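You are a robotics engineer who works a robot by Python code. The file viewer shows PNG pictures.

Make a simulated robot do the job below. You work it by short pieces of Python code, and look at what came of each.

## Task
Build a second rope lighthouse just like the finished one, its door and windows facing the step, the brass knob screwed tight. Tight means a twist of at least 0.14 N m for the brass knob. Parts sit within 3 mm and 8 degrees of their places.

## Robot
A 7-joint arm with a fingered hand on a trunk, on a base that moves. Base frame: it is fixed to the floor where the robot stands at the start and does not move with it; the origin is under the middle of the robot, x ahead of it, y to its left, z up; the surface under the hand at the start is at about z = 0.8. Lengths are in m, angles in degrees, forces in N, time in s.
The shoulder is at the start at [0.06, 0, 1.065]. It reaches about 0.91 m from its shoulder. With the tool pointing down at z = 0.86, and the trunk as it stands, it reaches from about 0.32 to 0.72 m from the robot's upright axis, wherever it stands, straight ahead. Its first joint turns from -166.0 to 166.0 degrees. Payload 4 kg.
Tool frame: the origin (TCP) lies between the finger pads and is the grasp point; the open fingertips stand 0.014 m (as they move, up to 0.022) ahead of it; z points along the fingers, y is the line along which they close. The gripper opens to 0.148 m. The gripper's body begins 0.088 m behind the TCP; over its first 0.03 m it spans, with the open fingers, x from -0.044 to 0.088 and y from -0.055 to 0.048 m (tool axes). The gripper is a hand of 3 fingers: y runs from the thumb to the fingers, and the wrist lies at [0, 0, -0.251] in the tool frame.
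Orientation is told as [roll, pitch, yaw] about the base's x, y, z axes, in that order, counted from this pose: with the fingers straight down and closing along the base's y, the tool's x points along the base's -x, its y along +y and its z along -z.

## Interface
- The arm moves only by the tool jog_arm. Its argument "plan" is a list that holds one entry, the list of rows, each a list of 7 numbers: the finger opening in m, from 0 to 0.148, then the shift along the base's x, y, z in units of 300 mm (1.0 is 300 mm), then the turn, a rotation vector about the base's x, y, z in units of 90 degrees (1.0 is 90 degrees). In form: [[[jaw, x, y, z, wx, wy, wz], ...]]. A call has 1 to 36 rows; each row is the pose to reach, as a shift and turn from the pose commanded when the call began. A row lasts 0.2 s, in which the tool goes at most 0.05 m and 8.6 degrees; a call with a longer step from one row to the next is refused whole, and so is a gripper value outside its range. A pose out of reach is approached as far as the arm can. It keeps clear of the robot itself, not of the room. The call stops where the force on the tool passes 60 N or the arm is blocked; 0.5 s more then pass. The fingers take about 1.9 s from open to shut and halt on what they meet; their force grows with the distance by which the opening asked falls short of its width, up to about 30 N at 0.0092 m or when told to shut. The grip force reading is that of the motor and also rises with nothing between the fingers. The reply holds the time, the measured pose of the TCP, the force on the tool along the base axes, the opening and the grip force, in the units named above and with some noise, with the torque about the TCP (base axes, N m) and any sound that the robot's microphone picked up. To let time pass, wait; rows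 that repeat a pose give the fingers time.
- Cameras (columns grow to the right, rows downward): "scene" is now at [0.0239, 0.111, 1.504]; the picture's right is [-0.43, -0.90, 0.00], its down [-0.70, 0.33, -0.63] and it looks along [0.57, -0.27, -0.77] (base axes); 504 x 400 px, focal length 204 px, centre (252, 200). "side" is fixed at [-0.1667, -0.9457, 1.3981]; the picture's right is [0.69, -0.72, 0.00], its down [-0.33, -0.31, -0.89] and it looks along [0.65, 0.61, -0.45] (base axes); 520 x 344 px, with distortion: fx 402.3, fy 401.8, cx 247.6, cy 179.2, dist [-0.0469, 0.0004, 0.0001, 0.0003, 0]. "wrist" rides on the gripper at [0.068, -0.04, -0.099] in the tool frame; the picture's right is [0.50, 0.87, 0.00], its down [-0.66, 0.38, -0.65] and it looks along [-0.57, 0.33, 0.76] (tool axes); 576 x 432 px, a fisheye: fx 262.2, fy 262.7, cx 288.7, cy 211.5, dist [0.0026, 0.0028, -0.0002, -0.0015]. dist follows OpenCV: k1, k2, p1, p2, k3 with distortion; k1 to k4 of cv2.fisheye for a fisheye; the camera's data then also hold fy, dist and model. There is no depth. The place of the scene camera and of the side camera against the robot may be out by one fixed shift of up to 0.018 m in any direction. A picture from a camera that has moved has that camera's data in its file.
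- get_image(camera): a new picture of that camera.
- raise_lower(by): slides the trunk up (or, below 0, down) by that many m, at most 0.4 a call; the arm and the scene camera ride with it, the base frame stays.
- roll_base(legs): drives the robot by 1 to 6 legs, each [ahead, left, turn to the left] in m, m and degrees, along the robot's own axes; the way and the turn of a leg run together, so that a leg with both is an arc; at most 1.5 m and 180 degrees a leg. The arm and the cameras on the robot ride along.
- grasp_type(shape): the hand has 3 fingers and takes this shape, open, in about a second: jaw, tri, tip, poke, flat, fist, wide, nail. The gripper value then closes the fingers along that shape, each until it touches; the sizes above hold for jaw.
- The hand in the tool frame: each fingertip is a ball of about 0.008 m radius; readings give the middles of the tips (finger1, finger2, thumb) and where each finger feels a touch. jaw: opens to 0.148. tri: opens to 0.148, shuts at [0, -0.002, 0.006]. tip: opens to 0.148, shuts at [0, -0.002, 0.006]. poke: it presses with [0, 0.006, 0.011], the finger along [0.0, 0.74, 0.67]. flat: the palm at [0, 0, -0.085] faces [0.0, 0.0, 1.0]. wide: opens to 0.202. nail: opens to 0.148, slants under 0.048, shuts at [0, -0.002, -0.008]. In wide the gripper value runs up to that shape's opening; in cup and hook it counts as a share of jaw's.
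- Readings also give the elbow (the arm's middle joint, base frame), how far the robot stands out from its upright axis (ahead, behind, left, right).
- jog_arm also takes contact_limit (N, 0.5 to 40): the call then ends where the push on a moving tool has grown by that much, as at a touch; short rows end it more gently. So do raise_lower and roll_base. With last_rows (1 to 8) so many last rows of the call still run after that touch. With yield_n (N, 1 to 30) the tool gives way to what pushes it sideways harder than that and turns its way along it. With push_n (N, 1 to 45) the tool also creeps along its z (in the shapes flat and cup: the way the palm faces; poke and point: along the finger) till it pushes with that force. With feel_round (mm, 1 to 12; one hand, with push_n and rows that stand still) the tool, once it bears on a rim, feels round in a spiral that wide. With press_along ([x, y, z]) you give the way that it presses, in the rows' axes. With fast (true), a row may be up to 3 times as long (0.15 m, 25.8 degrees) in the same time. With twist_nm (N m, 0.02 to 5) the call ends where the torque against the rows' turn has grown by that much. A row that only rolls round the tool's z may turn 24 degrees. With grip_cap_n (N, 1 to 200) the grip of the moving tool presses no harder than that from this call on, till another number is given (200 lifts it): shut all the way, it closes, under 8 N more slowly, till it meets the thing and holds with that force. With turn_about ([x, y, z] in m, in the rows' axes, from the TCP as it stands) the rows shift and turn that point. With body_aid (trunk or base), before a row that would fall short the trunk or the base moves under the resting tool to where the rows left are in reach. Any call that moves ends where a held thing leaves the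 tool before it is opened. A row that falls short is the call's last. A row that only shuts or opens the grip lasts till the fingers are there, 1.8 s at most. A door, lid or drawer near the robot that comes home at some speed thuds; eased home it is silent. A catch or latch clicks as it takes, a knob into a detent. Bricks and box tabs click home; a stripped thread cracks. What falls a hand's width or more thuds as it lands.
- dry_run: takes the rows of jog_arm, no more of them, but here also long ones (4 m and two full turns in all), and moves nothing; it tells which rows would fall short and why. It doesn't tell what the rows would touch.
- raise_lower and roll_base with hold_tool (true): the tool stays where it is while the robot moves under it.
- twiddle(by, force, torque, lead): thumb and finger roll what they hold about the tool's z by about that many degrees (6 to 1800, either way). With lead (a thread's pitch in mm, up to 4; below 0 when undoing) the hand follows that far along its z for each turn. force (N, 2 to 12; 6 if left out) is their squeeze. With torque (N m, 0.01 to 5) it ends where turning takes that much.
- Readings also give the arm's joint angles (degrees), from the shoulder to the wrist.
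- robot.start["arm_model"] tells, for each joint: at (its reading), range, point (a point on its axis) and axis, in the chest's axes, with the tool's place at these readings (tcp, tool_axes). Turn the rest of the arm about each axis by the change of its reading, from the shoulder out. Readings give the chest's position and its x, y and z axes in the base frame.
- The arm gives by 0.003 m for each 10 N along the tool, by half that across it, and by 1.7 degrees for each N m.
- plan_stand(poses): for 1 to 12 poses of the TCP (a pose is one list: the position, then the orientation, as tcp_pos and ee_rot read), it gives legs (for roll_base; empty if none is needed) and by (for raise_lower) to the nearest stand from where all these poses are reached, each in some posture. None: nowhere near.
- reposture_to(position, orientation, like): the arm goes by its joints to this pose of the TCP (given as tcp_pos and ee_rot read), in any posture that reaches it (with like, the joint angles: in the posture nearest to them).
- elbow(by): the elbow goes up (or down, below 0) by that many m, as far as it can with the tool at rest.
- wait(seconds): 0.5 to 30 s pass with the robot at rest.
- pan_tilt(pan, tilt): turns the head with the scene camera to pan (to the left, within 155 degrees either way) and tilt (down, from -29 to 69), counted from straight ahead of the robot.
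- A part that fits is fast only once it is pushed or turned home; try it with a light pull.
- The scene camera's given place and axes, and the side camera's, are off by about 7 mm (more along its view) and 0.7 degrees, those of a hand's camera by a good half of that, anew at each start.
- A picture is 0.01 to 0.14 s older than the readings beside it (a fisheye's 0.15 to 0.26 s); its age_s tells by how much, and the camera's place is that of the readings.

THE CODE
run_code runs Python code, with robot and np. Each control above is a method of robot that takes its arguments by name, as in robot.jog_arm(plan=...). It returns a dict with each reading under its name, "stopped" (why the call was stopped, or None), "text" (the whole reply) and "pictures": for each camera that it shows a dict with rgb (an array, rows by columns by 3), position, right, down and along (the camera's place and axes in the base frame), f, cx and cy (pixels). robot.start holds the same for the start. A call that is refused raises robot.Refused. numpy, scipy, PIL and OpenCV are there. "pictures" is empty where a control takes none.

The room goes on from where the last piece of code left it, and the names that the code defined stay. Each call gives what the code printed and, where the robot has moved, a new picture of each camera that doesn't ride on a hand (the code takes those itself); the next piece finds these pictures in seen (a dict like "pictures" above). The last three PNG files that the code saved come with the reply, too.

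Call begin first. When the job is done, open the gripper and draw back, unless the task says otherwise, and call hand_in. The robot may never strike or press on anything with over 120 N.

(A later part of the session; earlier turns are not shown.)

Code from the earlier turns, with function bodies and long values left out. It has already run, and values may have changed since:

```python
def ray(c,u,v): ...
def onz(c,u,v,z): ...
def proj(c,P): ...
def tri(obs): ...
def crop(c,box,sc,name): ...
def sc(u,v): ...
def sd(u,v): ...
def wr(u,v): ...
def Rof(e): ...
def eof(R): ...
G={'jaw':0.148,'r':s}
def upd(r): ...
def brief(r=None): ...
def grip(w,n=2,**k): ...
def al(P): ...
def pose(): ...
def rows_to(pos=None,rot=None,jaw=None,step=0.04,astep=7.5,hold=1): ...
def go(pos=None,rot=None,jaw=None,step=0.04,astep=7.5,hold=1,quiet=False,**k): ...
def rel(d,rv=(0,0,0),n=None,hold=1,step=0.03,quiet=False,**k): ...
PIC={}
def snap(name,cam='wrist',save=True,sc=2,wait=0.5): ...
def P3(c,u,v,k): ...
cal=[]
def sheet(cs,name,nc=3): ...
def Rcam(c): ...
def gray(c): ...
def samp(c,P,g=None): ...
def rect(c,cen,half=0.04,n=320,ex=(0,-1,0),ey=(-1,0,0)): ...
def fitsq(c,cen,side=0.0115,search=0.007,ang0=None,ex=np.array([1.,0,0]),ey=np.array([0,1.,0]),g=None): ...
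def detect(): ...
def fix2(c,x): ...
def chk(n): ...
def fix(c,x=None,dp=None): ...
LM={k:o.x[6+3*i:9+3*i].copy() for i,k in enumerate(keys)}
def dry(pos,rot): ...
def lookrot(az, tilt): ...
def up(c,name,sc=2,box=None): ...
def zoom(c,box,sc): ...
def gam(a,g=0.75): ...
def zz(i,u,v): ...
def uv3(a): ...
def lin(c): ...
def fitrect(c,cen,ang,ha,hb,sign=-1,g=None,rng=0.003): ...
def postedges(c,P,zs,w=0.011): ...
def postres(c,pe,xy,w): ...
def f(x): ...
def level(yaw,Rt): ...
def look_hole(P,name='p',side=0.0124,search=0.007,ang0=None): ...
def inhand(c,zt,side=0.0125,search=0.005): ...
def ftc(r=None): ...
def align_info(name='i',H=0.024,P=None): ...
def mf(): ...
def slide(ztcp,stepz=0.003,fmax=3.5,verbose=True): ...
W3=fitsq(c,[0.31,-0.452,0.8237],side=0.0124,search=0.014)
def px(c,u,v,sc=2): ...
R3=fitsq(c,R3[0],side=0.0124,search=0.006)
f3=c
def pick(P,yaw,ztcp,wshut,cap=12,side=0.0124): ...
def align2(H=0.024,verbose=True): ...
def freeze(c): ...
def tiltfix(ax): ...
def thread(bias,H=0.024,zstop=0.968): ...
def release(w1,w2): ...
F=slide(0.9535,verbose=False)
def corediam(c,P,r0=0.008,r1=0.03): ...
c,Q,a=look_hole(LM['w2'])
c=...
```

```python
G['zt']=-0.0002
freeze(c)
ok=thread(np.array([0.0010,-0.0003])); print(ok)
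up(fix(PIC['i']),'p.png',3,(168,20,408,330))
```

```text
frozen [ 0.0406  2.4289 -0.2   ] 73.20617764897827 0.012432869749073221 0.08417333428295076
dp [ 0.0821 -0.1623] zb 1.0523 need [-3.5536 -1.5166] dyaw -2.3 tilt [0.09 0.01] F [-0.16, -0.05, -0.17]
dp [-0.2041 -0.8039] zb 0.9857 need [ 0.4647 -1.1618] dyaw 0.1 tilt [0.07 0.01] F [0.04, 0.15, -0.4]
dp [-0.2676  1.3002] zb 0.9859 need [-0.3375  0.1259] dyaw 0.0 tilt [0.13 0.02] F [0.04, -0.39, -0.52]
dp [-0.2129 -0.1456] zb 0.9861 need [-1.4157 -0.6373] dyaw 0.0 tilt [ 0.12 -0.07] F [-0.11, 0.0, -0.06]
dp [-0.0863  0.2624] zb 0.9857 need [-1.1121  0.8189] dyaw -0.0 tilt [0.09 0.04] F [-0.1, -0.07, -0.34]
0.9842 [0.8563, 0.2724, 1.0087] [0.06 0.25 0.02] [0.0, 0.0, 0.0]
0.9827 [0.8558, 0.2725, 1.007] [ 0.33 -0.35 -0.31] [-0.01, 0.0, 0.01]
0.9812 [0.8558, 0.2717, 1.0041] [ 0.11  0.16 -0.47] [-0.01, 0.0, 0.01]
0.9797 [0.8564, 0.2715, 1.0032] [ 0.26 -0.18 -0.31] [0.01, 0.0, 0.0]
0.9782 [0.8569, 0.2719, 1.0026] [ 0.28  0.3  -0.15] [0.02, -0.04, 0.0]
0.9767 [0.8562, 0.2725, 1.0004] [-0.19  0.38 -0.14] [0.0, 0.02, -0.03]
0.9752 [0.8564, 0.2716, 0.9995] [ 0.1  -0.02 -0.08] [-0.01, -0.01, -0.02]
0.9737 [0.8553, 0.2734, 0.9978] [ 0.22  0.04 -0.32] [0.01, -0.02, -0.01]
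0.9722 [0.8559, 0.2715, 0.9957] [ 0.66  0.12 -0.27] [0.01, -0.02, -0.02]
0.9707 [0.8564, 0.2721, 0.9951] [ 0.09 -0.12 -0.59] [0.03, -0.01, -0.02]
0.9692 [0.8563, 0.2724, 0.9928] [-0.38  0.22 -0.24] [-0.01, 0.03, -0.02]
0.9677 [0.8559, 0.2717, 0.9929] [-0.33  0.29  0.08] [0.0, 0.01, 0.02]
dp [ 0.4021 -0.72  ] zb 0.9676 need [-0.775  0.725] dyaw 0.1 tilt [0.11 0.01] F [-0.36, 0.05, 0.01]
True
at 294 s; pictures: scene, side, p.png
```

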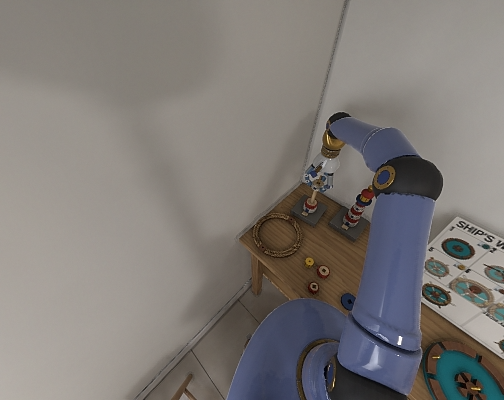

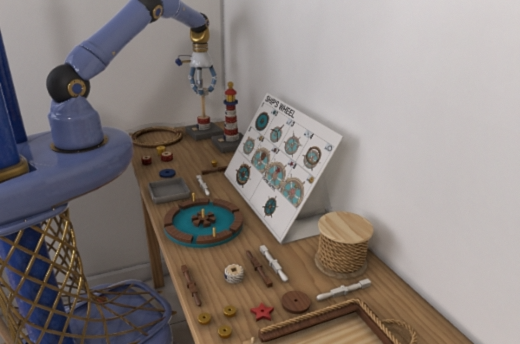

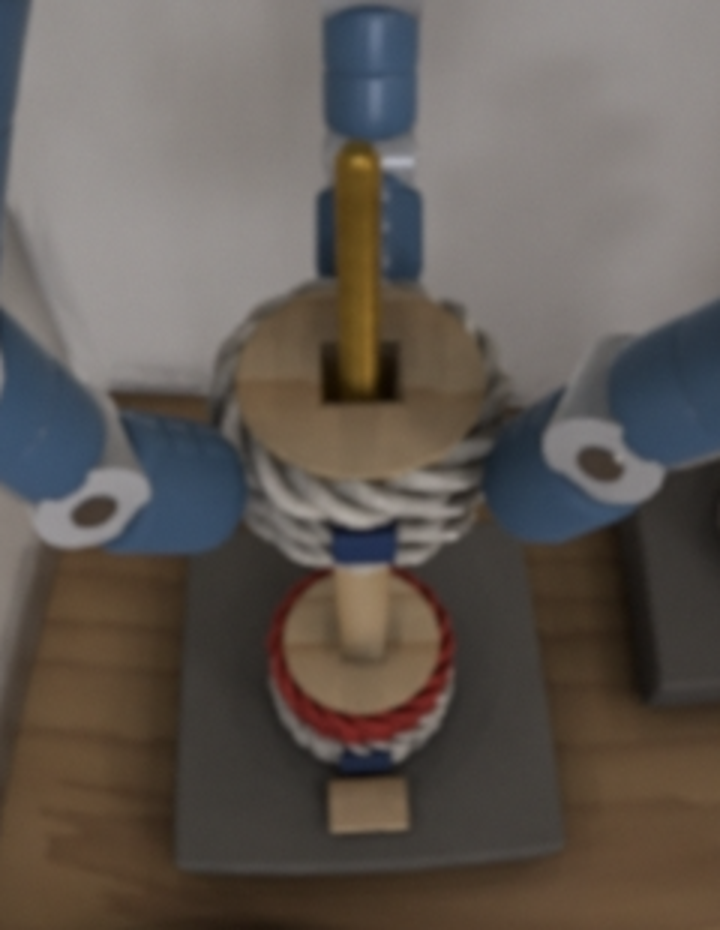

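```python
F=slide(0.9535,verbose=False); print(F,G['r']['tcp_pos'])
if F[2]<2:
    release(0.05,0.058)
    c=fix(snap('p',save=False)); up(c,'g.png',2)
    rel([0,0,0.13],step=0.025,quiet=True)
    go([0.70,0.24,1.08],[0,0,-80],quiet=True)
    go([0.595,0.175,0.95],[0,0,-139.7],quiet=True)
    go([0.5896,0.172,0.872],[0,0,-139.7])
    c,Q,a=look_hole(LM['r1']); up(c,'p.png'); print(G['r']['joint angles'])
```

```text
[ 0.22  0.11 -0.28] [0.854, 0.2722, 0.9525]
heard: None [0.15, -0.17, -0.17]
heard: None
t 319.1 pos [0.5891, 0.1734, 0.8733] rot [0.0, 0.1, -139.9] F [0.5, 0.2, -0.9] T [0.0, -0.01, -0.03] open 0.0576 gf 0.1 stop None
hole [0.5898 0.1719 0.8238] ang 69.6 side 12.41 err 0.11 tcp [0.5885 0.1729 0.8736] [   0.05    0.2  -139.84]
[3.9, 25.8, 8.8, 136.5, -12.1, 18.3, 65.9]
at 320 s; pictures: scene, side, g.png, p.png
```

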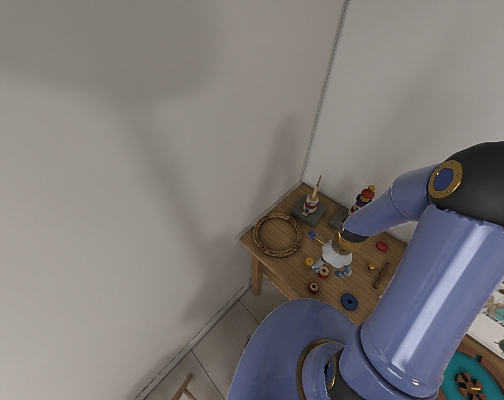

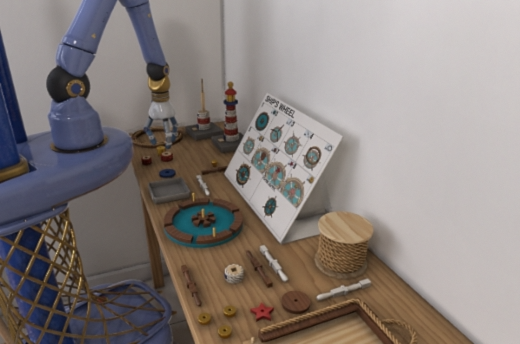

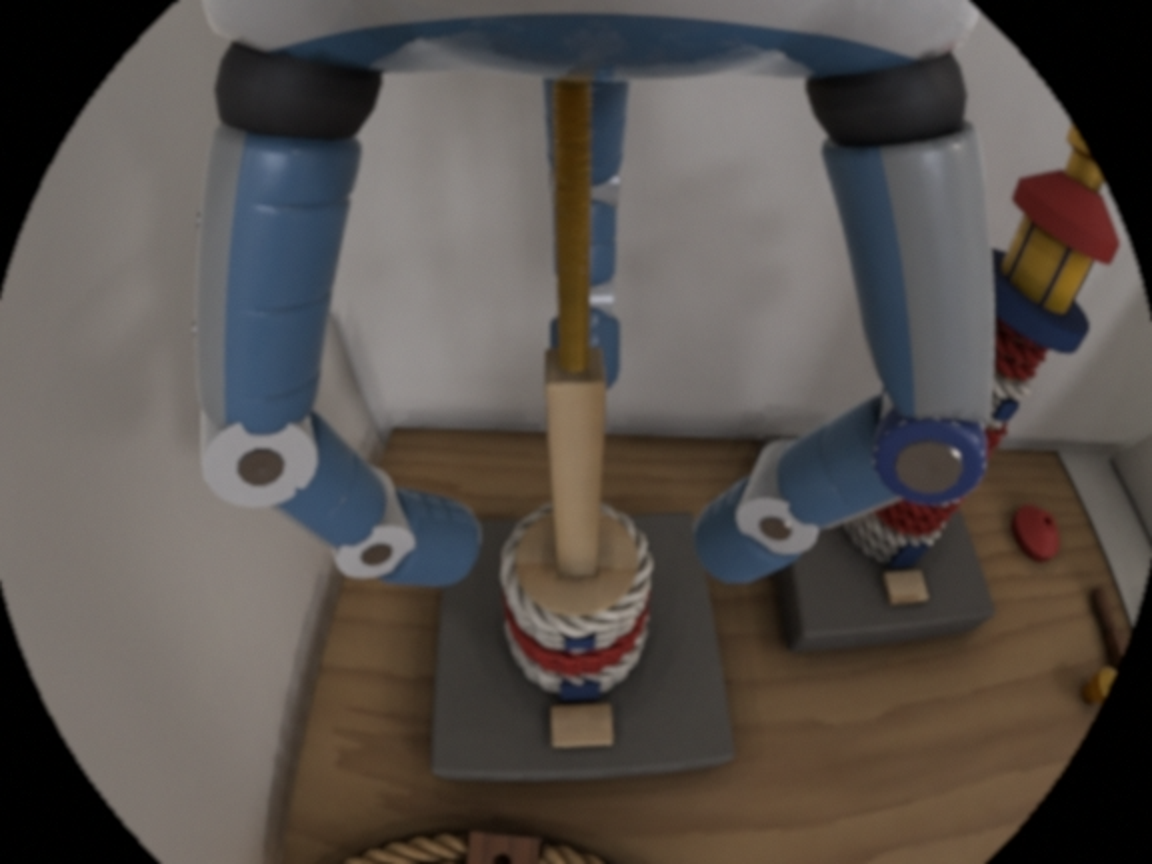

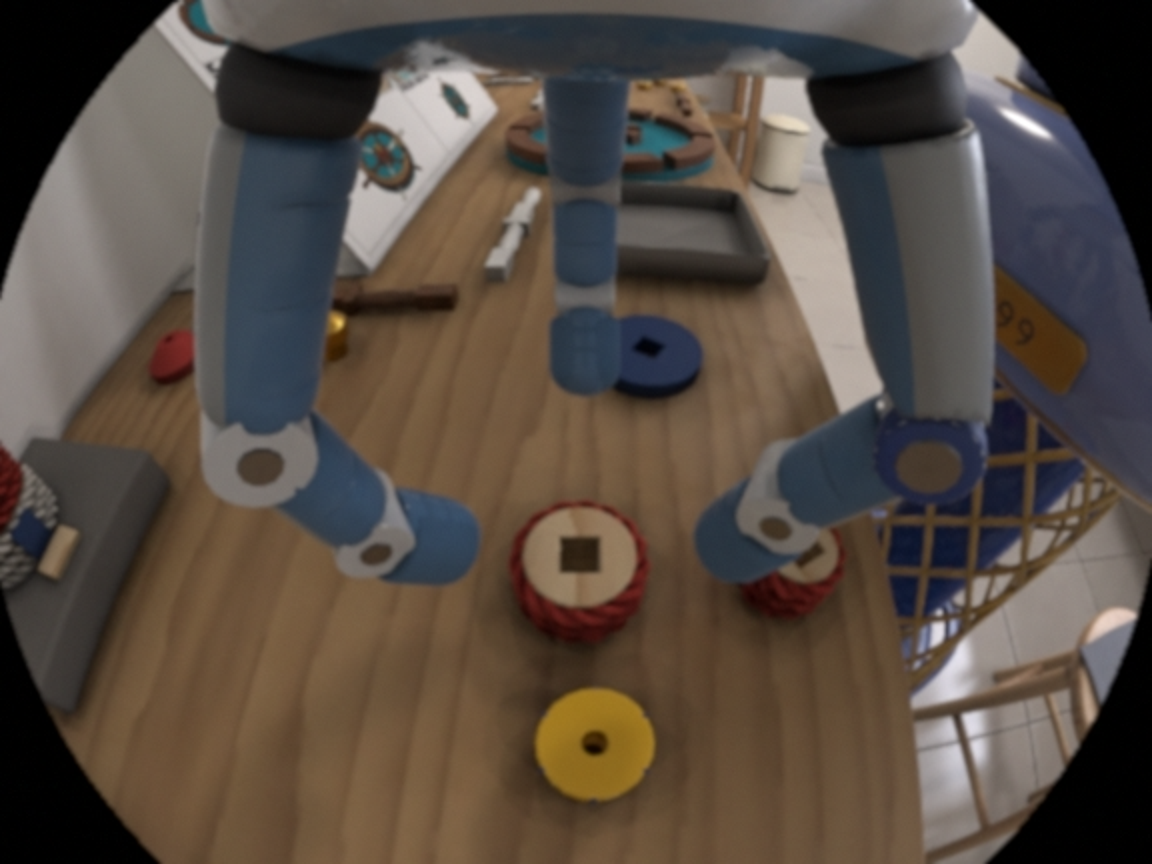

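```python
def pick(P,yaw,ztcp,wshut,cap=12,side=0.0124):
    c,Q,a=look_hole(P,side=side)
    d=Q-c['T'][0]; r=rel([d[0],d[1],ztcp+0.022-c['T'][0][2]],level(yaw,c['T'][1]),step=0.01,contact_limit=4,quiet=True)
    if r['stopped']: return None
    c,Q2,a=look_hole(Q,side=side); Q=(Q+Q2)/2
    d=Q2-c['T'][0]; r=rel([d[0],d[1],ztcp-c['T'][0][2]],level(yaw,c['T'][1]),step=0.008,contact_limit=4,quiet=True)
    if r['stopped']: return None
    c,Q3,a=look_hole(Q,side=side); res=(Q3-Q)@uv3(yaw+30); print('pre-grip residual',(Q3-Q)*1000,res)
    r=grip(wshut,n=3,grip_cap_n=cap); print(r['opening'],r['grasp_force'],r.get('touch'),r['mean force'])
    c=fix(snap('g',save=False)); pt,Rt=c['T']
    G['zt']=pt[2]-P[2]-0.42*res; G['axis']=Rt.T@[0,0,-1.]; G['q']=inhand(c,G['zt'])
    print('zt',G['zt'],G['q'],ftc())
    return c
def carry(yaw,via=(0.70,0.25)):
    y0=G['r']['ee_rot'][2]
    rel([0,0,0.03],step=0.01,quiet=True); rel([0.01,0,0.12],step=0.03,quiet=True)
    go([via[0],via[1],1.085],[0,0,(y0+yaw)/2],quiet=True)
    go([0.80,0.274,1.085],[0,0,yaw],quiet=True)
    go([0.857,0.274,1.075],[0,0,yaw],step=0.02)
c=pick(np.r_[Q[:2],0.8238],-139.7,0.822,0.022)
if c is not None:
    carry(-49)
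    c,d,da,zb,ax=align_info(); up(c,'g.png'); print(ftc())
    if np.linalg.norm(d)<0.006 and abs(da)<6:
        freeze(c); ok=thread(np.array([0.0009,-0.0003])); print(ok)
        up(fix(PIC['i']),'p.png',3,(168,20,408,330))
```

```text
hole [0.5898 0.1719 0.8238] ang 69.7 side 12.43 err 0.10 tcp [0.5885 0.1729 0.8736] [   0.05    0.2  -139.84]
hole [0.5904 0.1718 0.8238] ang 69.8 side 12.45 err 0.04 tcp [0.5906 0.1706 0.842 ] [  -0.21   -0.47 -139.36]
hole [0.5894 0.1721 0.8238] ang 70.1 side 12.45 err 0.05 tcp [0.5899 0.1723 0.8223] [  -0.06    0.07 -139.87]
pre-grip residual [-0.6716  0.2145  0.    ] 2.4427982160433293e-05
0.0394 12.1 [[0.0194, 0.0119, 0.0058], [-0.0193, 0.0116, 0.0049], [-0.0006, -0.0214, 0.006]] [-0.2, -0.07, 0.21]
zt -0.0016054792318257814 (array([-0.0004,  0.0007, -0.0016]), np.float64(71.54521663294096), np.float64(0.01255727624016377), 0.09122535130417911) (array([-0.0005,  0.0006]), np.float64(0.027468880263311936))
t 333.7 pos [0.8584, 0.2728, 1.0739] rot [0.0, -0.1, -49.1] F [0.4, 0.7, -0.8] T [-0.02, 0.0, 0.02] open 0.0396 gf 12.2 stop None
step dp [ 0.4655 -1.0551] q [-0.3445  1.5709 -1.6055] side 12.38 e 0.07 | bottom z 1.0516 need [-3.1767  1.1691] dyaw -0.7 tilt [0.0468 0.0894] F [-0.3, -0.04, -0.29]
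(array([-0.0001,  0.0012]), np.float64(0.02681255531355734))
frozen [-0.3445  1.5709 -1.6055] 71.59761145412776 0.012382952569657126 0.0747058608258885
dp [ 0.4813 -1.0544] zb 1.0516 need [-3.1925  1.1684] dyaw -0.7 tilt [0.05 0.09] F [0.18, 0.22, -0.23]
dp [-0.1673 -0.1958] zb 0.9861 need [ 1.0284 -0.0524] dyaw -0.3 tilt [ 0.22 -0.01] F [0.09, -0.16, -0.23]
dp [0.1805 0.0803] zb 0.9865 need [-1.4638 -0.1336] dyaw -0.2 tilt [ 0.13 -0.05] F [-0.05, -0.32, -0.29]
dp [ 0.2363 -0.0165] zb 0.9865 need [-1.5142 -0.0317] dyaw -0.2 tilt [ 0.13 -0.05] F [-0.08, -0.01, -0.39]
dp [ 0.6088 -0.4079] zb 0.9859 need [-1.0621  0.3932] dyaw 0.3 tilt [0.01 0.  ] F [0.04, 0.3, -0.34]
0.9844 [0.8559, 0.2727, 1.0076] [0.18 0.07 0.27] [0.02, -0.03, 0.02]
0.9829 [0.8569, 0.273, 1.006] [0.17 0.06 0.01] [-0.01, -0.02, 0.0]
0.9814 [0.8572, 0.2734, 1.0047] [ 0.11 -0.02  0.07] [0.02, 0.0, 0.03]
0.9799 [0.8565, 0.2724, 1.0031] [-0.03  0.21 -0.2 ] [0.04, -0.03, 0.01]
0.9784 [0.8563, 0.2732, 1.0012] [-0.13 -0.22 -0.03] [0.0, 0.0, 0.01]
0.9769 [0.856, 0.2734, 0.9996] [ 0.09  0.12 -0.27] [0.02, -0.03, 0.03]
0.9754 [0.8558, 0.2719, 0.9982] [ 0.03 -0.19 -0.19] [0.03, -0.01, 0.01]
0.9739 [0.8561, 0.2733, 0.9957] [-0.03  0.32 -0.06] [0.0, -0.03, 0.02]
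0.9724 [0.856, 0.2736, 0.9957] [ 0.35  0.29 -0.01] [0.03, -0.01, 0.0]
0.9709 [0.8565, 0.2737, 0.9942] [ 0.22 -0.44  0.17] [0.05, 0.04, 0.02]
0.9694 [0.8564, 0.2732, 0.9928] [ 0.23 -0.19 -0.2 ] [0.0, 0.0, 0.02]
0.9679 [0.8564, 0.2724, 0.9909] [ 0.17  0.02 -0.2 ] [0.02, 0.0, 0.01]
dp [-0.7941 -0.006 ] zb 0.9685 need [-0.5774  0.2812] dyaw 0.3 tilt [ 0.14 -0.02] F [-0.2, 0.2, 0.28]
True
at 356 s; pictures: scene, side, g.png, p.png
```

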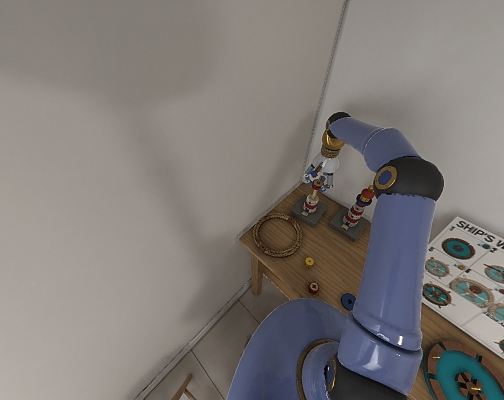

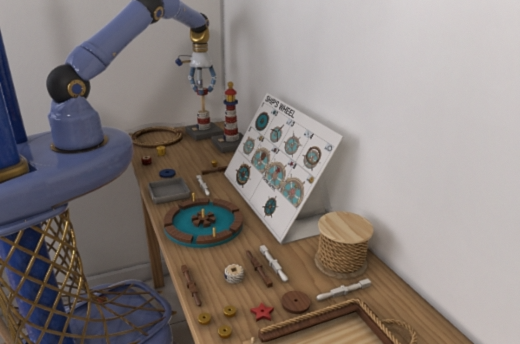

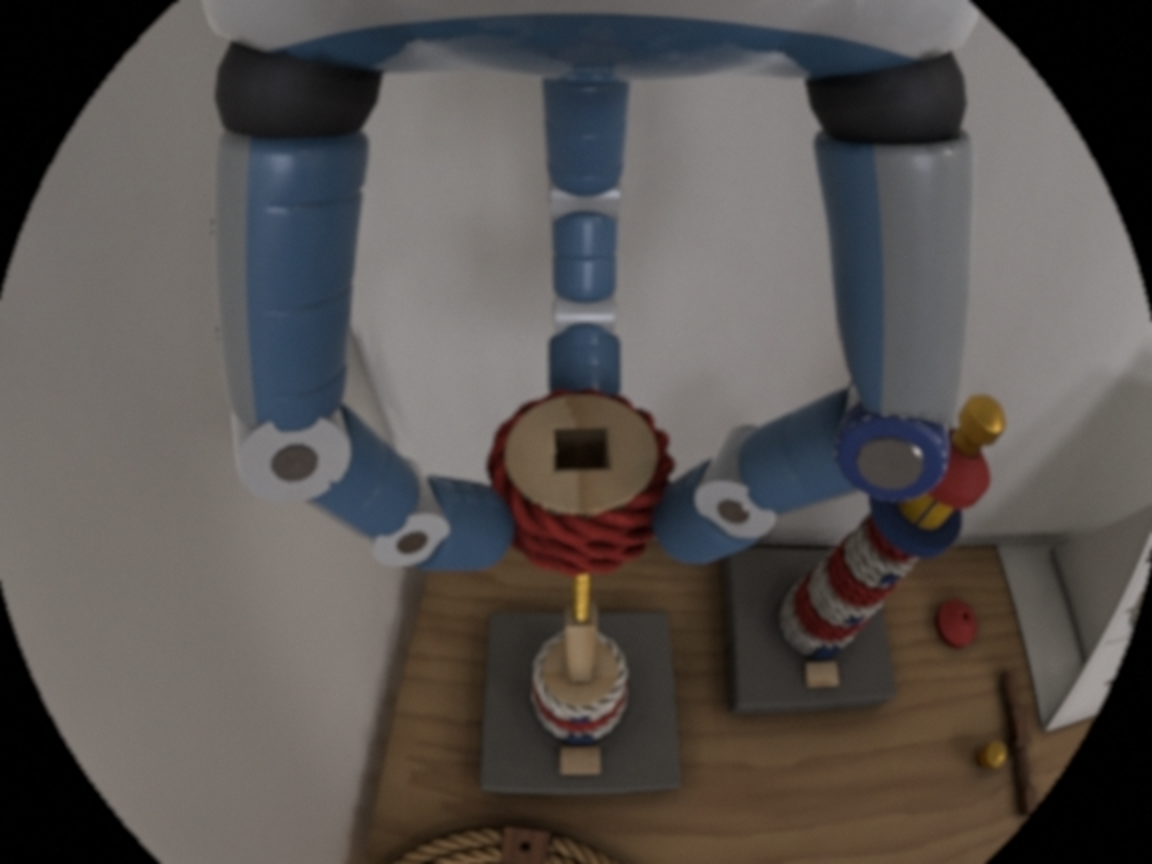

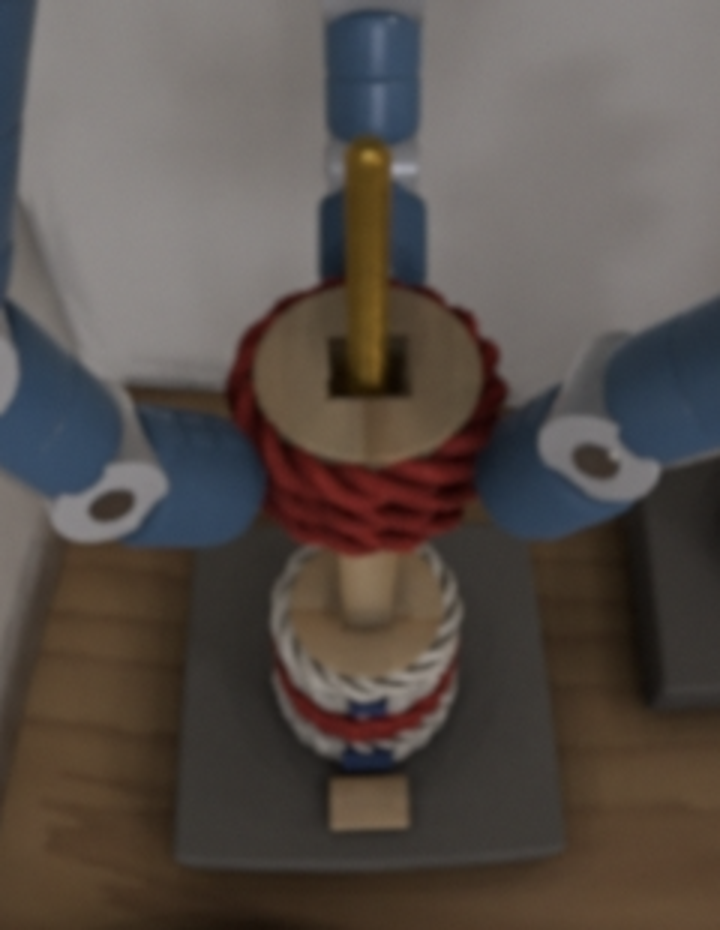

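```python
F=slide(0.9535,verbose=False); print(F,G['r']['tcp_pos'])
assert F[2]<2
release(0.046,0.056)
c=fix(snap('p',save=False)); up(c,'g.png',2)
rel([0,0,0.13],step=0.025,quiet=True)
go([0.70,0.24,1.09],[0,0,-60],jaw=0.052,quiet=True)
f1=fix(PIC['f1'])
for u,v in [(400,630),(450,590),(505,560),(585,490)]:
    q=onz(*px(f1,u,v),0.808)-W3[0]; print(np.hypot(*q[:2]).round(3),np.degrees(np.arctan2(q[1],q[0])).round())
go([0.60,-0.05,1.09],[0,0,-70],quiet=True)
go([0.40,-0.33,1.05],[0,0,-76],quiet=True)
print(dry([0.3065,-0.457,0.822],[0,0,-76]))
go([0.3065,-0.457,0.95],[0,0,-76],quiet=True)
go([0.3065,-0.457,0.872],[0,0,-76],step=0.02)
c,Q,a=look_hole(W3[0]); up(c,'p.png'); print(G['r']['joint angles'])
```

```text
[ 0.13 -0.44 -0.15] [0.8554, 0.2733, 0.9534]
heard: None [0.1, -0.49, -0.41]
heard: None
0.089 24.0
0.069 8.0
0.053 -16.0
0.072 -67.0
every row is in reach
fingertips at the last pose, as now bent (base frame): [[0.315, -0.423, 0.816], [0.329, -0.48, 0.816], [0.272, -0.464, 0.816]]
t 383.6 pos [0.3087, -0.4563, 0.8718] rot [0.0, -0.1, -76.0] F [-0.1, 0.3, 0.5] T [0.02, -0.03, -0.04] open 0.0502 gf 0.0 stop None
hole [ 0.3064 -0.4577  0.8237] ang 63.2 side 12.42 err 0.06 tcp [ 0.3086 -0.4561  0.871 ] [ -0.12  -0.21 -75.97]
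[86.6, 60.7, -1.6, 61.8, 1.6, 57.3, -101.8]
at 384 s; pictures: scene, side, g.png, p.png
```

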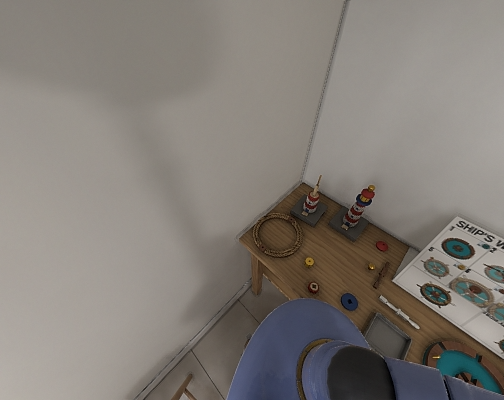

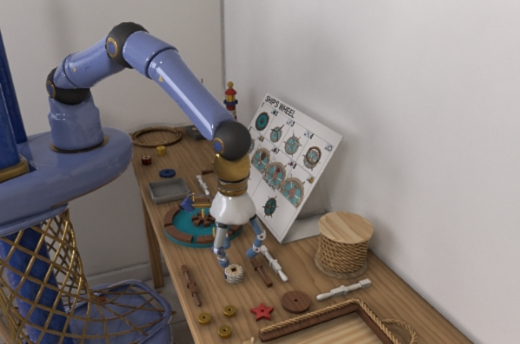

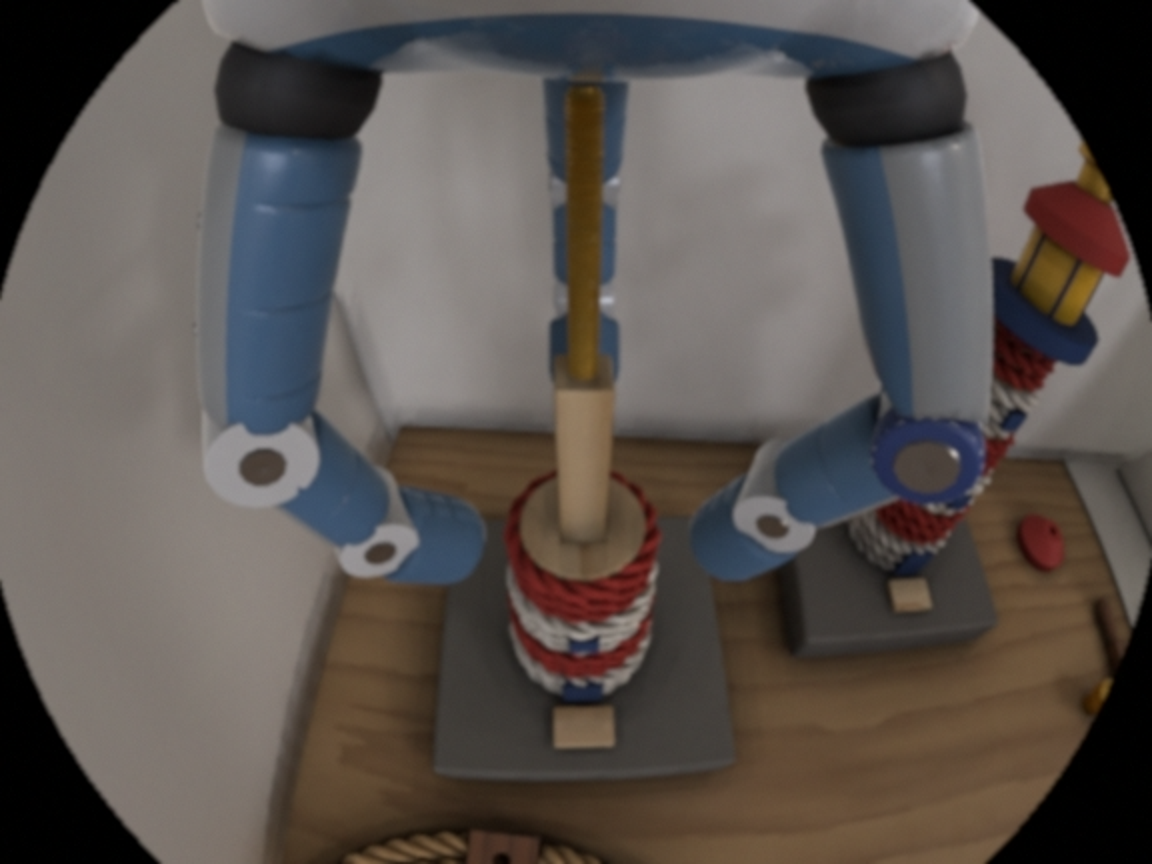

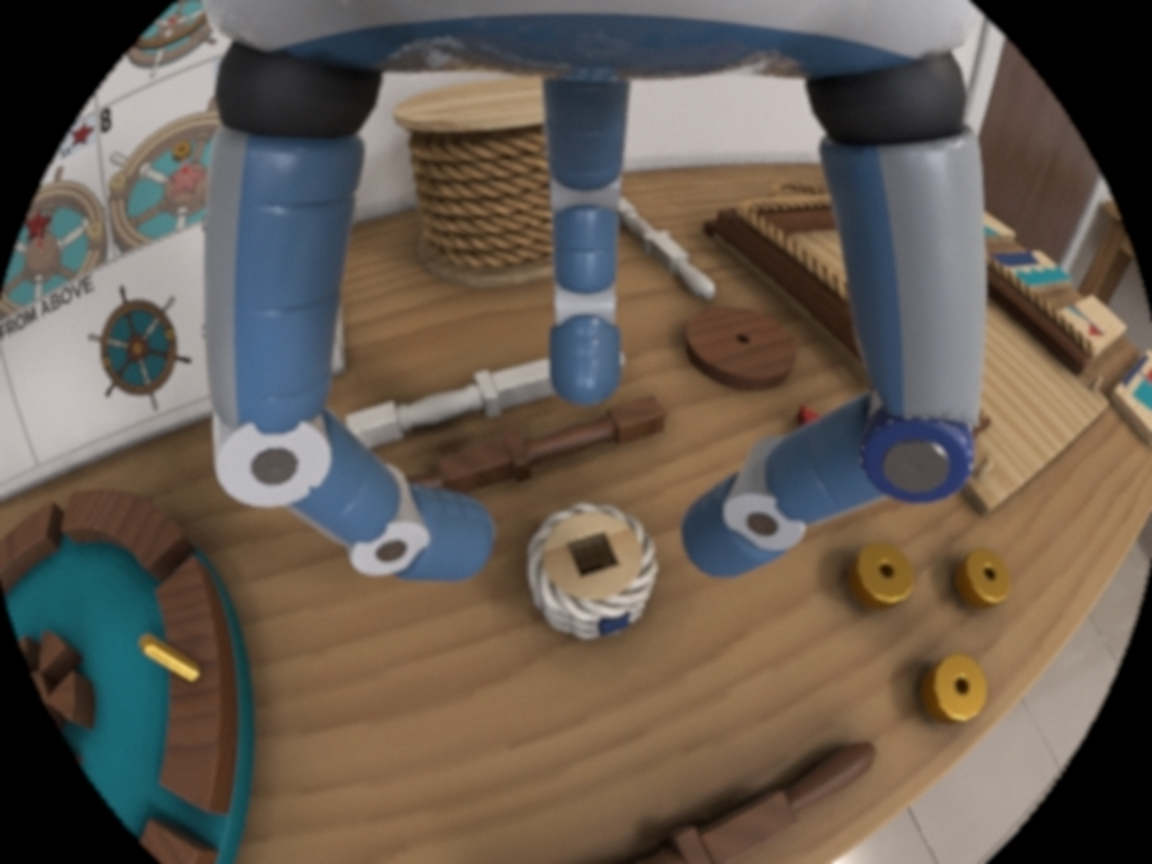

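```python
c=pick(np.r_[Q[:2],0.8238],-76,0.822,0.018)
if c is not None:
    up(c,'g.png')
    rel([0,0,0.03],step=0.01,quiet=True); rel([0,0.02,0.14],step=0.03,quiet=True)
    go([0.40,-0.33,1.06],[0,0,-72],quiet=True)
    go([0.60,-0.05,1.09],[0,0,-70],quiet=True)
    go([0.70,0.24,1.09],[0,0,-69.5],quiet=True)
    go([0.80,0.274,1.085],[0,0,-69.5],quiet=True)
    go([0.857,0.274,1.075],[0,0,-69.5],step=0.02)
    c,d,da,zb,ax=align_info(); up(c,'p.png'); print(ftc())
```

```text
hole [ 0.3064 -0.4576  0.8238] ang 63.0 side 12.38 err 0.06 tcp [ 0.3086 -0.4561  0.8711] [ -0.12  -0.2  -75.97]
hole [ 0.3079 -0.4579  0.8238] ang 63.2 side 12.67 err 0.09 tcp [ 0.3062 -0.4577  0.8453] [ -0.17   0.42 -76.02]
hole [ 0.3076 -0.4584  0.8238] ang 63.4 side 12.64 err 0.08 tcp [ 0.308  -0.4582  0.8214] [ -0.06  -0.19 -76.  ]
pre-grip residual [ 0.4471 -0.6771  0.    ] 0.0007976528642265913
0.0372 12.3 [[0.0185, 0.0098, 0.0057], [-0.018, 0.0093, 0.006], [-0.0009, -0.0201, 0.0048]] [-0.1, 0.18, 0.44]
zt -0.0026005674561811556 (array([-0.0011,  0.0003, -0.0026]), np.float64(63.245259393433216), np.float64(0.012735856454257864), 0.08293222889416393) (array([0.0004, 0.0003]), np.float64(0.025266235612152358))
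t 400.8 pos [0.8554, 0.2747, 1.0744] rot [0.2, 0.0, -69.3] F [0.3, -0.2, 0.0] T [0.0, -0.02, 0.01] open 0.0368 gf 11.8 stop None
step dp [-0.5557 -1.4198] q [-1.6995  0.4667 -2.6006] side 12.68 e 0.07 | bottom z 1.0536 need [0.7549 1.2382] dyaw 1.3 tilt [0.2995 0.3195] F [0.31, 0.02, -0.3]
(array([-0.0005,  0.0004]), np.float64(0.025359625682962458))
at 401 s; pictures: scene, side, g.png, p.png
```

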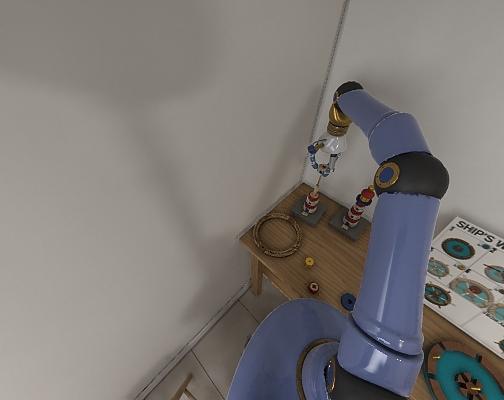

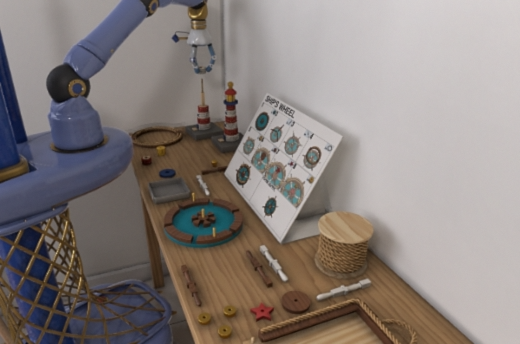

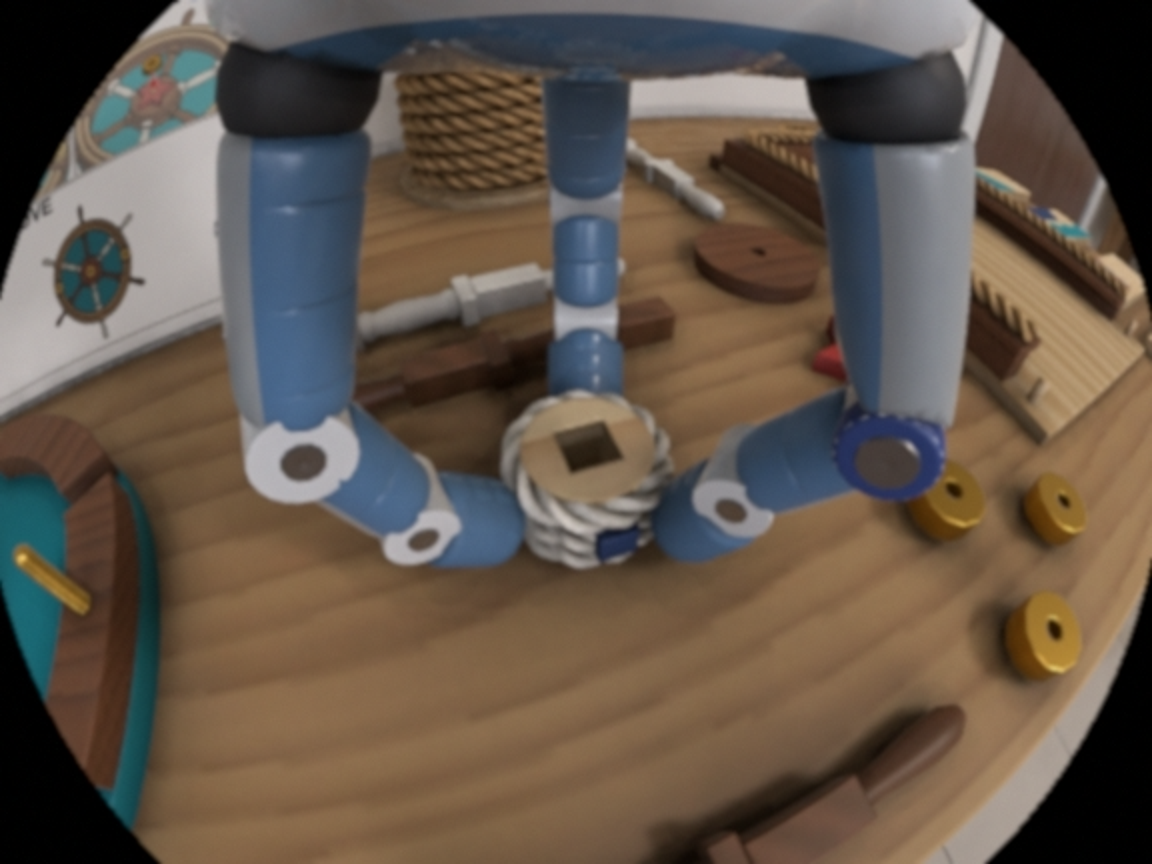

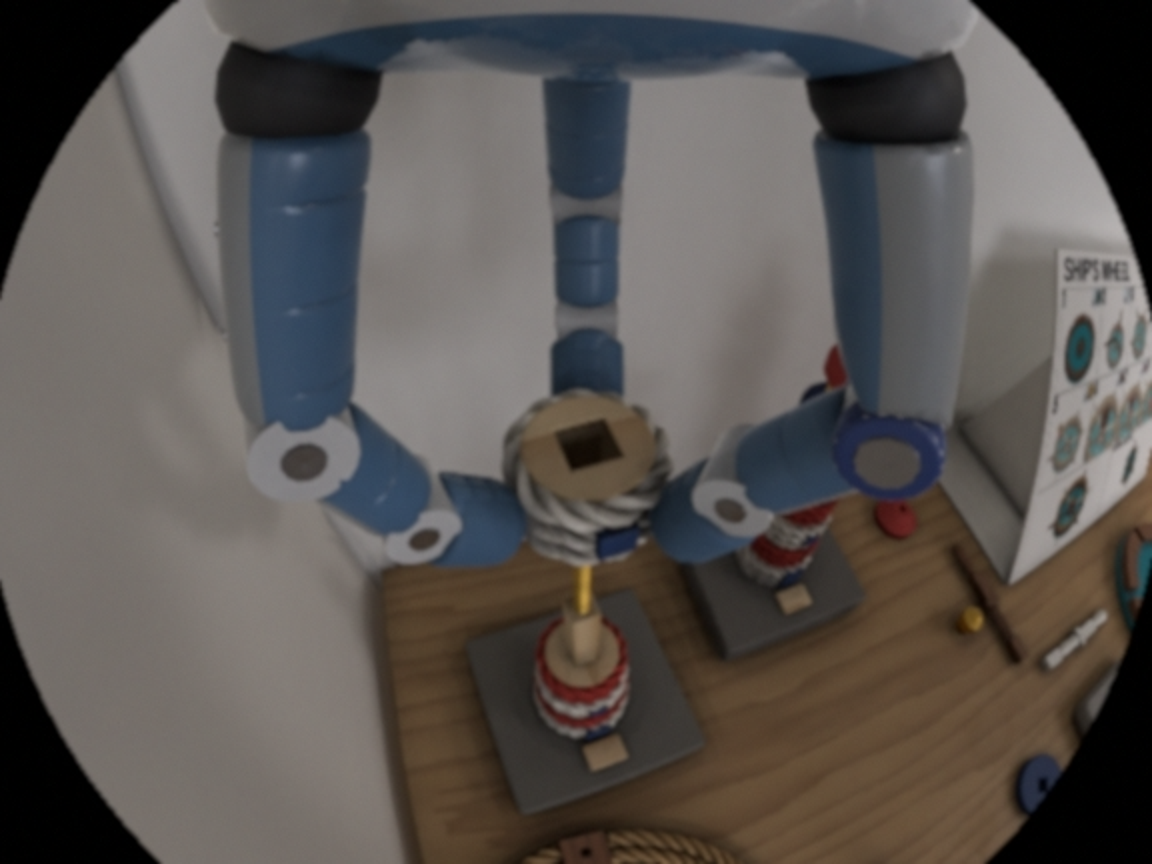

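```python
freeze(c); ok=thread(np.array([0.00115,-0.0005])); print(ok)
if ok:
    F=slide(0.9535,verbose=False); print(F,G['r']['tcp_pos'])
    if F[2]<2: release(0.043,0.05)
c=fix(snap('p',save=False)); up(c,'p.png',2)
```

```text
frozen [-1.6995  0.4667 -2.6006] 69.64456935283829 0.012682474614759305 0.07274703889721153
dp [-0.4069 -1.3661] zb 1.0537 need [0.6993 1.0941] dyaw 1.3 tilt [0.3  0.33] F [0.17, 0.31, -0.21]
dp [-0.3655  0.0035] zb 0.9858 need [-1.6404  0.2354] dyaw 0.3 tilt [-0.25  0.16] F [-0.12, 0.4, 0.01]
dp [-0.3044 -1.0941] zb 0.9848 need [-0.5825  0.5987] dyaw 0.3 tilt [-0.18  0.15] F [-0.02, -0.35, -0.52]
dp [0.3027 0.6777] zb 0.9856 need [-0.9482  0.1342] dyaw -0.3 tilt [-0.19  0.12] F [-0.07, -0.12, -0.02]
dp [-0.4345 -0.6425] zb 0.9849 need [-1.0814  0.3956] dyaw 0.3 tilt [-0.14  0.13] F [-0.09, 0.15, -0.48]
0.9834 [0.8572, 0.2746, 1.0063] [-0.19  0.03 -0.14] [0.03, 0.01, -0.03]
0.9819 [0.8579, 0.2746, 1.0045] [-0.24 -0.27 -0.11] [0.02, 0.01, 0.0]
0.9804 [0.8577, 0.2751, 1.0032] [ 0.45 -0.15 -0.56] [0.01, -0.05, -0.03]
0.9789 [0.8578, 0.2749, 0.9993] [-0.37  0.26 -0.26] [0.0, 0.02, 0.01]
0.9774 [0.857, 0.2758, 0.9991] [ 0.32  0.09 -0.07] [-0.03, -0.02, 0.0]
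0.9759 [0.8569, 0.2754, 0.9972] [-0.3  -0.01 -0.2 ] [-0.01, -0.01, 0.03]
0.9744 [0.8574, 0.2758, 0.9961] [ 0.38 -0.08 -0.04] [0.02, 0.02, 0.03]
0.9729 [0.8575, 0.2747, 0.9946] [ 0.18 -0.51  0.98] [0.0, -0.02, -0.02]
0.9714 [0.858, 0.274, 0.9952] [-0.18 -0.97 -0.03] [-0.01, 0.03, -0.04]
0.9699 [0.8574, 0.2762, 0.9918] [-0.13 -0.63  0.51] [0.0, -0.01, 0.02]
0.9684 [0.8586, 0.2747, 0.9908] [-0.7  -0.84 -0.31] [-0.02, -0.02, -0.01]
0.9669 [0.8569, 0.2745, 0.9889] [-0.46 -0.29  0.54] [-0.02, 0.02, 0.0]
dp [ 0.0114 -0.6285] zb 0.9677 need [-1.5613  0.9176] dyaw 0.3 tilt [-0.22  0.01] F [-0.65, -0.07, 0.37]
True
[-0.08 -0.14 -0.21] [0.8581, 0.274, 0.9529]
heard: None [0.05, -0.34, -0.25]
heard: None
at 439 s; pictures: scene, side, p.png
```

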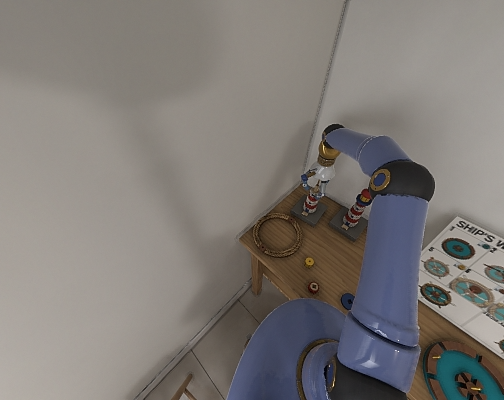

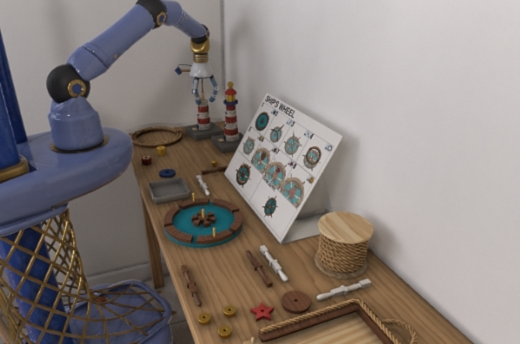

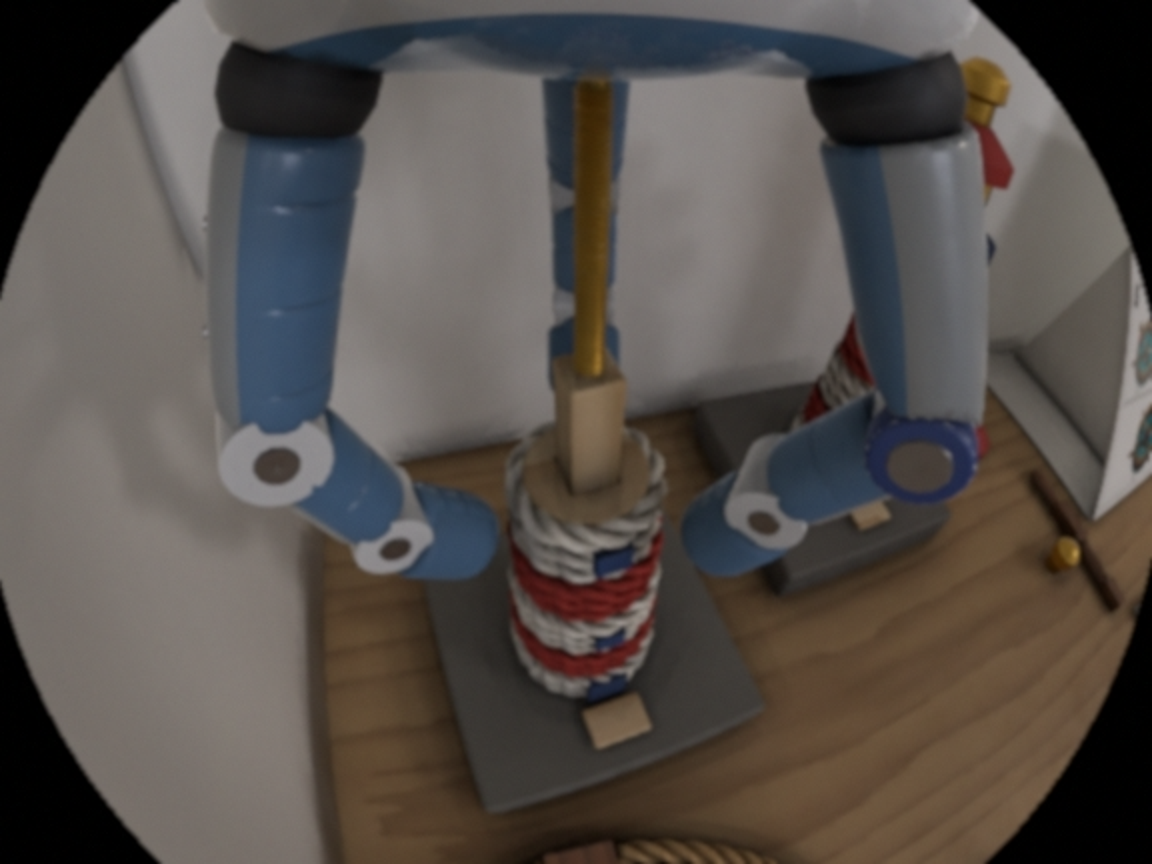

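```python
rel([0,0,0.13],step=0.025,quiet=True)
go([0.68,0.24,1.06],[0,0,-90],jaw=0.048,quiet=True)
go([0.58,0.20,0.95],[0,0,-113.7],quiet=True)
print(dry([0.5197,0.1972,0.822],[0,0,-113.7])); print(dry([0.5166,0.0717,0.812],[0,0,-84]))
r=upd(robot.roll_base(legs=[[-0.045,-0.01,0]])); print(r['robot x, y, heading'],r['chest position'],r['stands out'],r['stopped'],r['tcp_pos'])
print(dry([0.5197,0.1972,0.822],[0,0,-113.7])); print(dry([0.5166,0.0717,0.812],[0,0,-84])); print(dry([0.858,0.274,1.075],[0,0,-49]))
```

```text
would fall short: row 1 (row 1: joint 4 at its end (1 is at the shoulder); short by 0.01 m and 0.0 degrees; the last pose is in reach with the trunk moved by -0.15 m; with body_aid the robot looks for a place from which the rows are in reach)
fingertips at the last pose, as now bent (base frame): [[0.544, 0.216, 0.816], [0.522, 0.166, 0.816], [0.489, 0.21, 0.816]]
every row is in reach
fingertips at the last pose, as now bent (base frame): [[0.528, 0.101, 0.806], [0.534, 0.046, 0.806], [0.483, 0.068, 0.806]]
[0.1734, 0.1406, 0.8] [0.1706, 0.1374, 1.1316] [0.426, 0.336, 0.342, 0.307] None [0.5344, 0.1922, 0.9525]
every row is in reach
fingertips at the last pose, as now bent (base frame): [[0.546, 0.216, 0.816], [0.524, 0.166, 0.816], [0.491, 0.21, 0.816]]
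every row is in reach
fingertips at the last pose, as now bent (base frame): [[0.53, 0.101, 0.806], [0.536, 0.046, 0.806], [0.485, 0.068, 0.806]]
would fall short: row 1 (row 1: the arm is stretched; short by 0.007 m and 1.0 degrees; no clear posture reaches the last pose from here; it does with the base 0.1 m ahead and 0.0 to the left; it does with the tool turned by [10.0, -11.0, 0.0] degrees about the base axes; with body_aid the robot looks for a place from which the rows are in reach)
fingertips at the last pose, as now bent (base frame): [[0.852, 0.305, 1.069], [0.888, 0.264, 1.069], [0.835, 0.253, 1.069]]
at 445 s; pictures: scene, side
```

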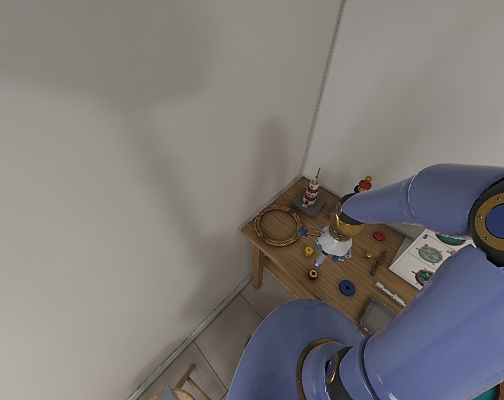

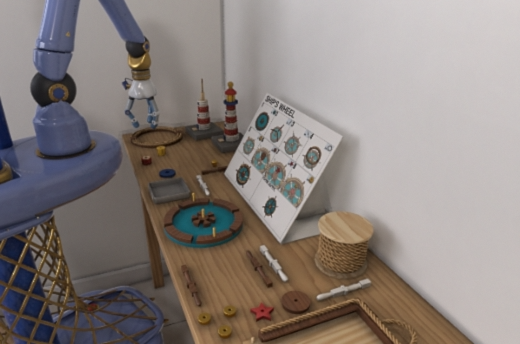

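```python
go([0.5197,0.1972,0.872],[0,0,-113.7],step=0.02)
c=pick(LM['r2'].copy(),-113.7,0.822,0.012)
assert c is not None
up(c,'g.png')
rel([0,0,0.03],step=0.01,quiet=True); rel([0.04,0,0.12],step=0.03,quiet=True)
r=upd(robot.roll_base(legs=[[0.045,0.008,0]])); print(r['robot x, y, heading'],r['chest position'],r['stopped'],r['tcp_pos'])
go([0.70,0.25,1.085],[0,0,-70],quiet=True)
go([0.80,0.274,1.085],[0,0,-49.5],quiet=True)
go([0.857,0.274,1.075],[0,0,-49.5],step=0.02)
c,d,da,zb,ax=align_info(); up(c,'p.png'); print(ftc())
```

```text
t 446.1 pos [0.5206, 0.1975, 0.8712] rot [0.0, -0.1, -113.8] F [0.4, 0.0, 0.8] T [0.01, 0.03, 0.02] open 0.0484 gf 0.0 stop None
hole [0.5204 0.1968 0.8239] ang 6.3 side 12.55 err 0.04 tcp [0.5208 0.1965 0.8715] [   0.09   -0.02 -113.74]
hole [0.52   0.1971 0.8239] ang 6.0 side 12.50 err 0.04 tcp [0.5205 0.1971 0.8444] [   0.11    0.02 -113.77]
hole [0.5199 0.1974 0.8239] ang 6.0 side 12.33 err 0.07 tcp [0.5201 0.1972 0.8205] [   0.15   -0.04 -113.74]
pre-grip residual [-0.2712  0.5093  0.    ] -0.0005359839958977706
0.0328 11.7 [[0.0162, 0.01, 0.0056], [-0.0147, 0.0099, 0.0056], [0.0001, -0.0183, 0.0061]] [-0.11, 0.17, 0.6]
zt -0.0031159465715781577 (array([ 0.0001,  0.0004, -0.0031]), np.float64(7.511957435571063), np.float64(0.012600272052071426), 0.06230544524856426) (array([0.0001, 0.0006]), np.float64(0.023567665116473884))
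[0.2146, 0.1443, 0.5] [0.2162, 0.1462, 1.1321] None [0.6063, 0.2047, 0.9709]
t 460.6 pos [0.8573, 0.2751, 1.0747] rot [-0.1, -0.2, -49.7] F [-0.5, 0.6, -0.3] T [0.03, -0.03, -0.02] open 0.0318 gf 12.2 stop None
step dp [-0.9298  1.1162] q [ 0.1812  1.4843 -3.1159] side 12.39 e 0.11 | bottom z 1.0541 need [ 0.2943 -2.2418] dyaw 0.1 tilt [ 0.0857 -0.3155] F [0.01, -0.17, 0.19]
(array([0.0005, 0.0008]), np.float64(0.02317026790320329))
at 461 s; pictures: scene, side, g.png, p.png
```

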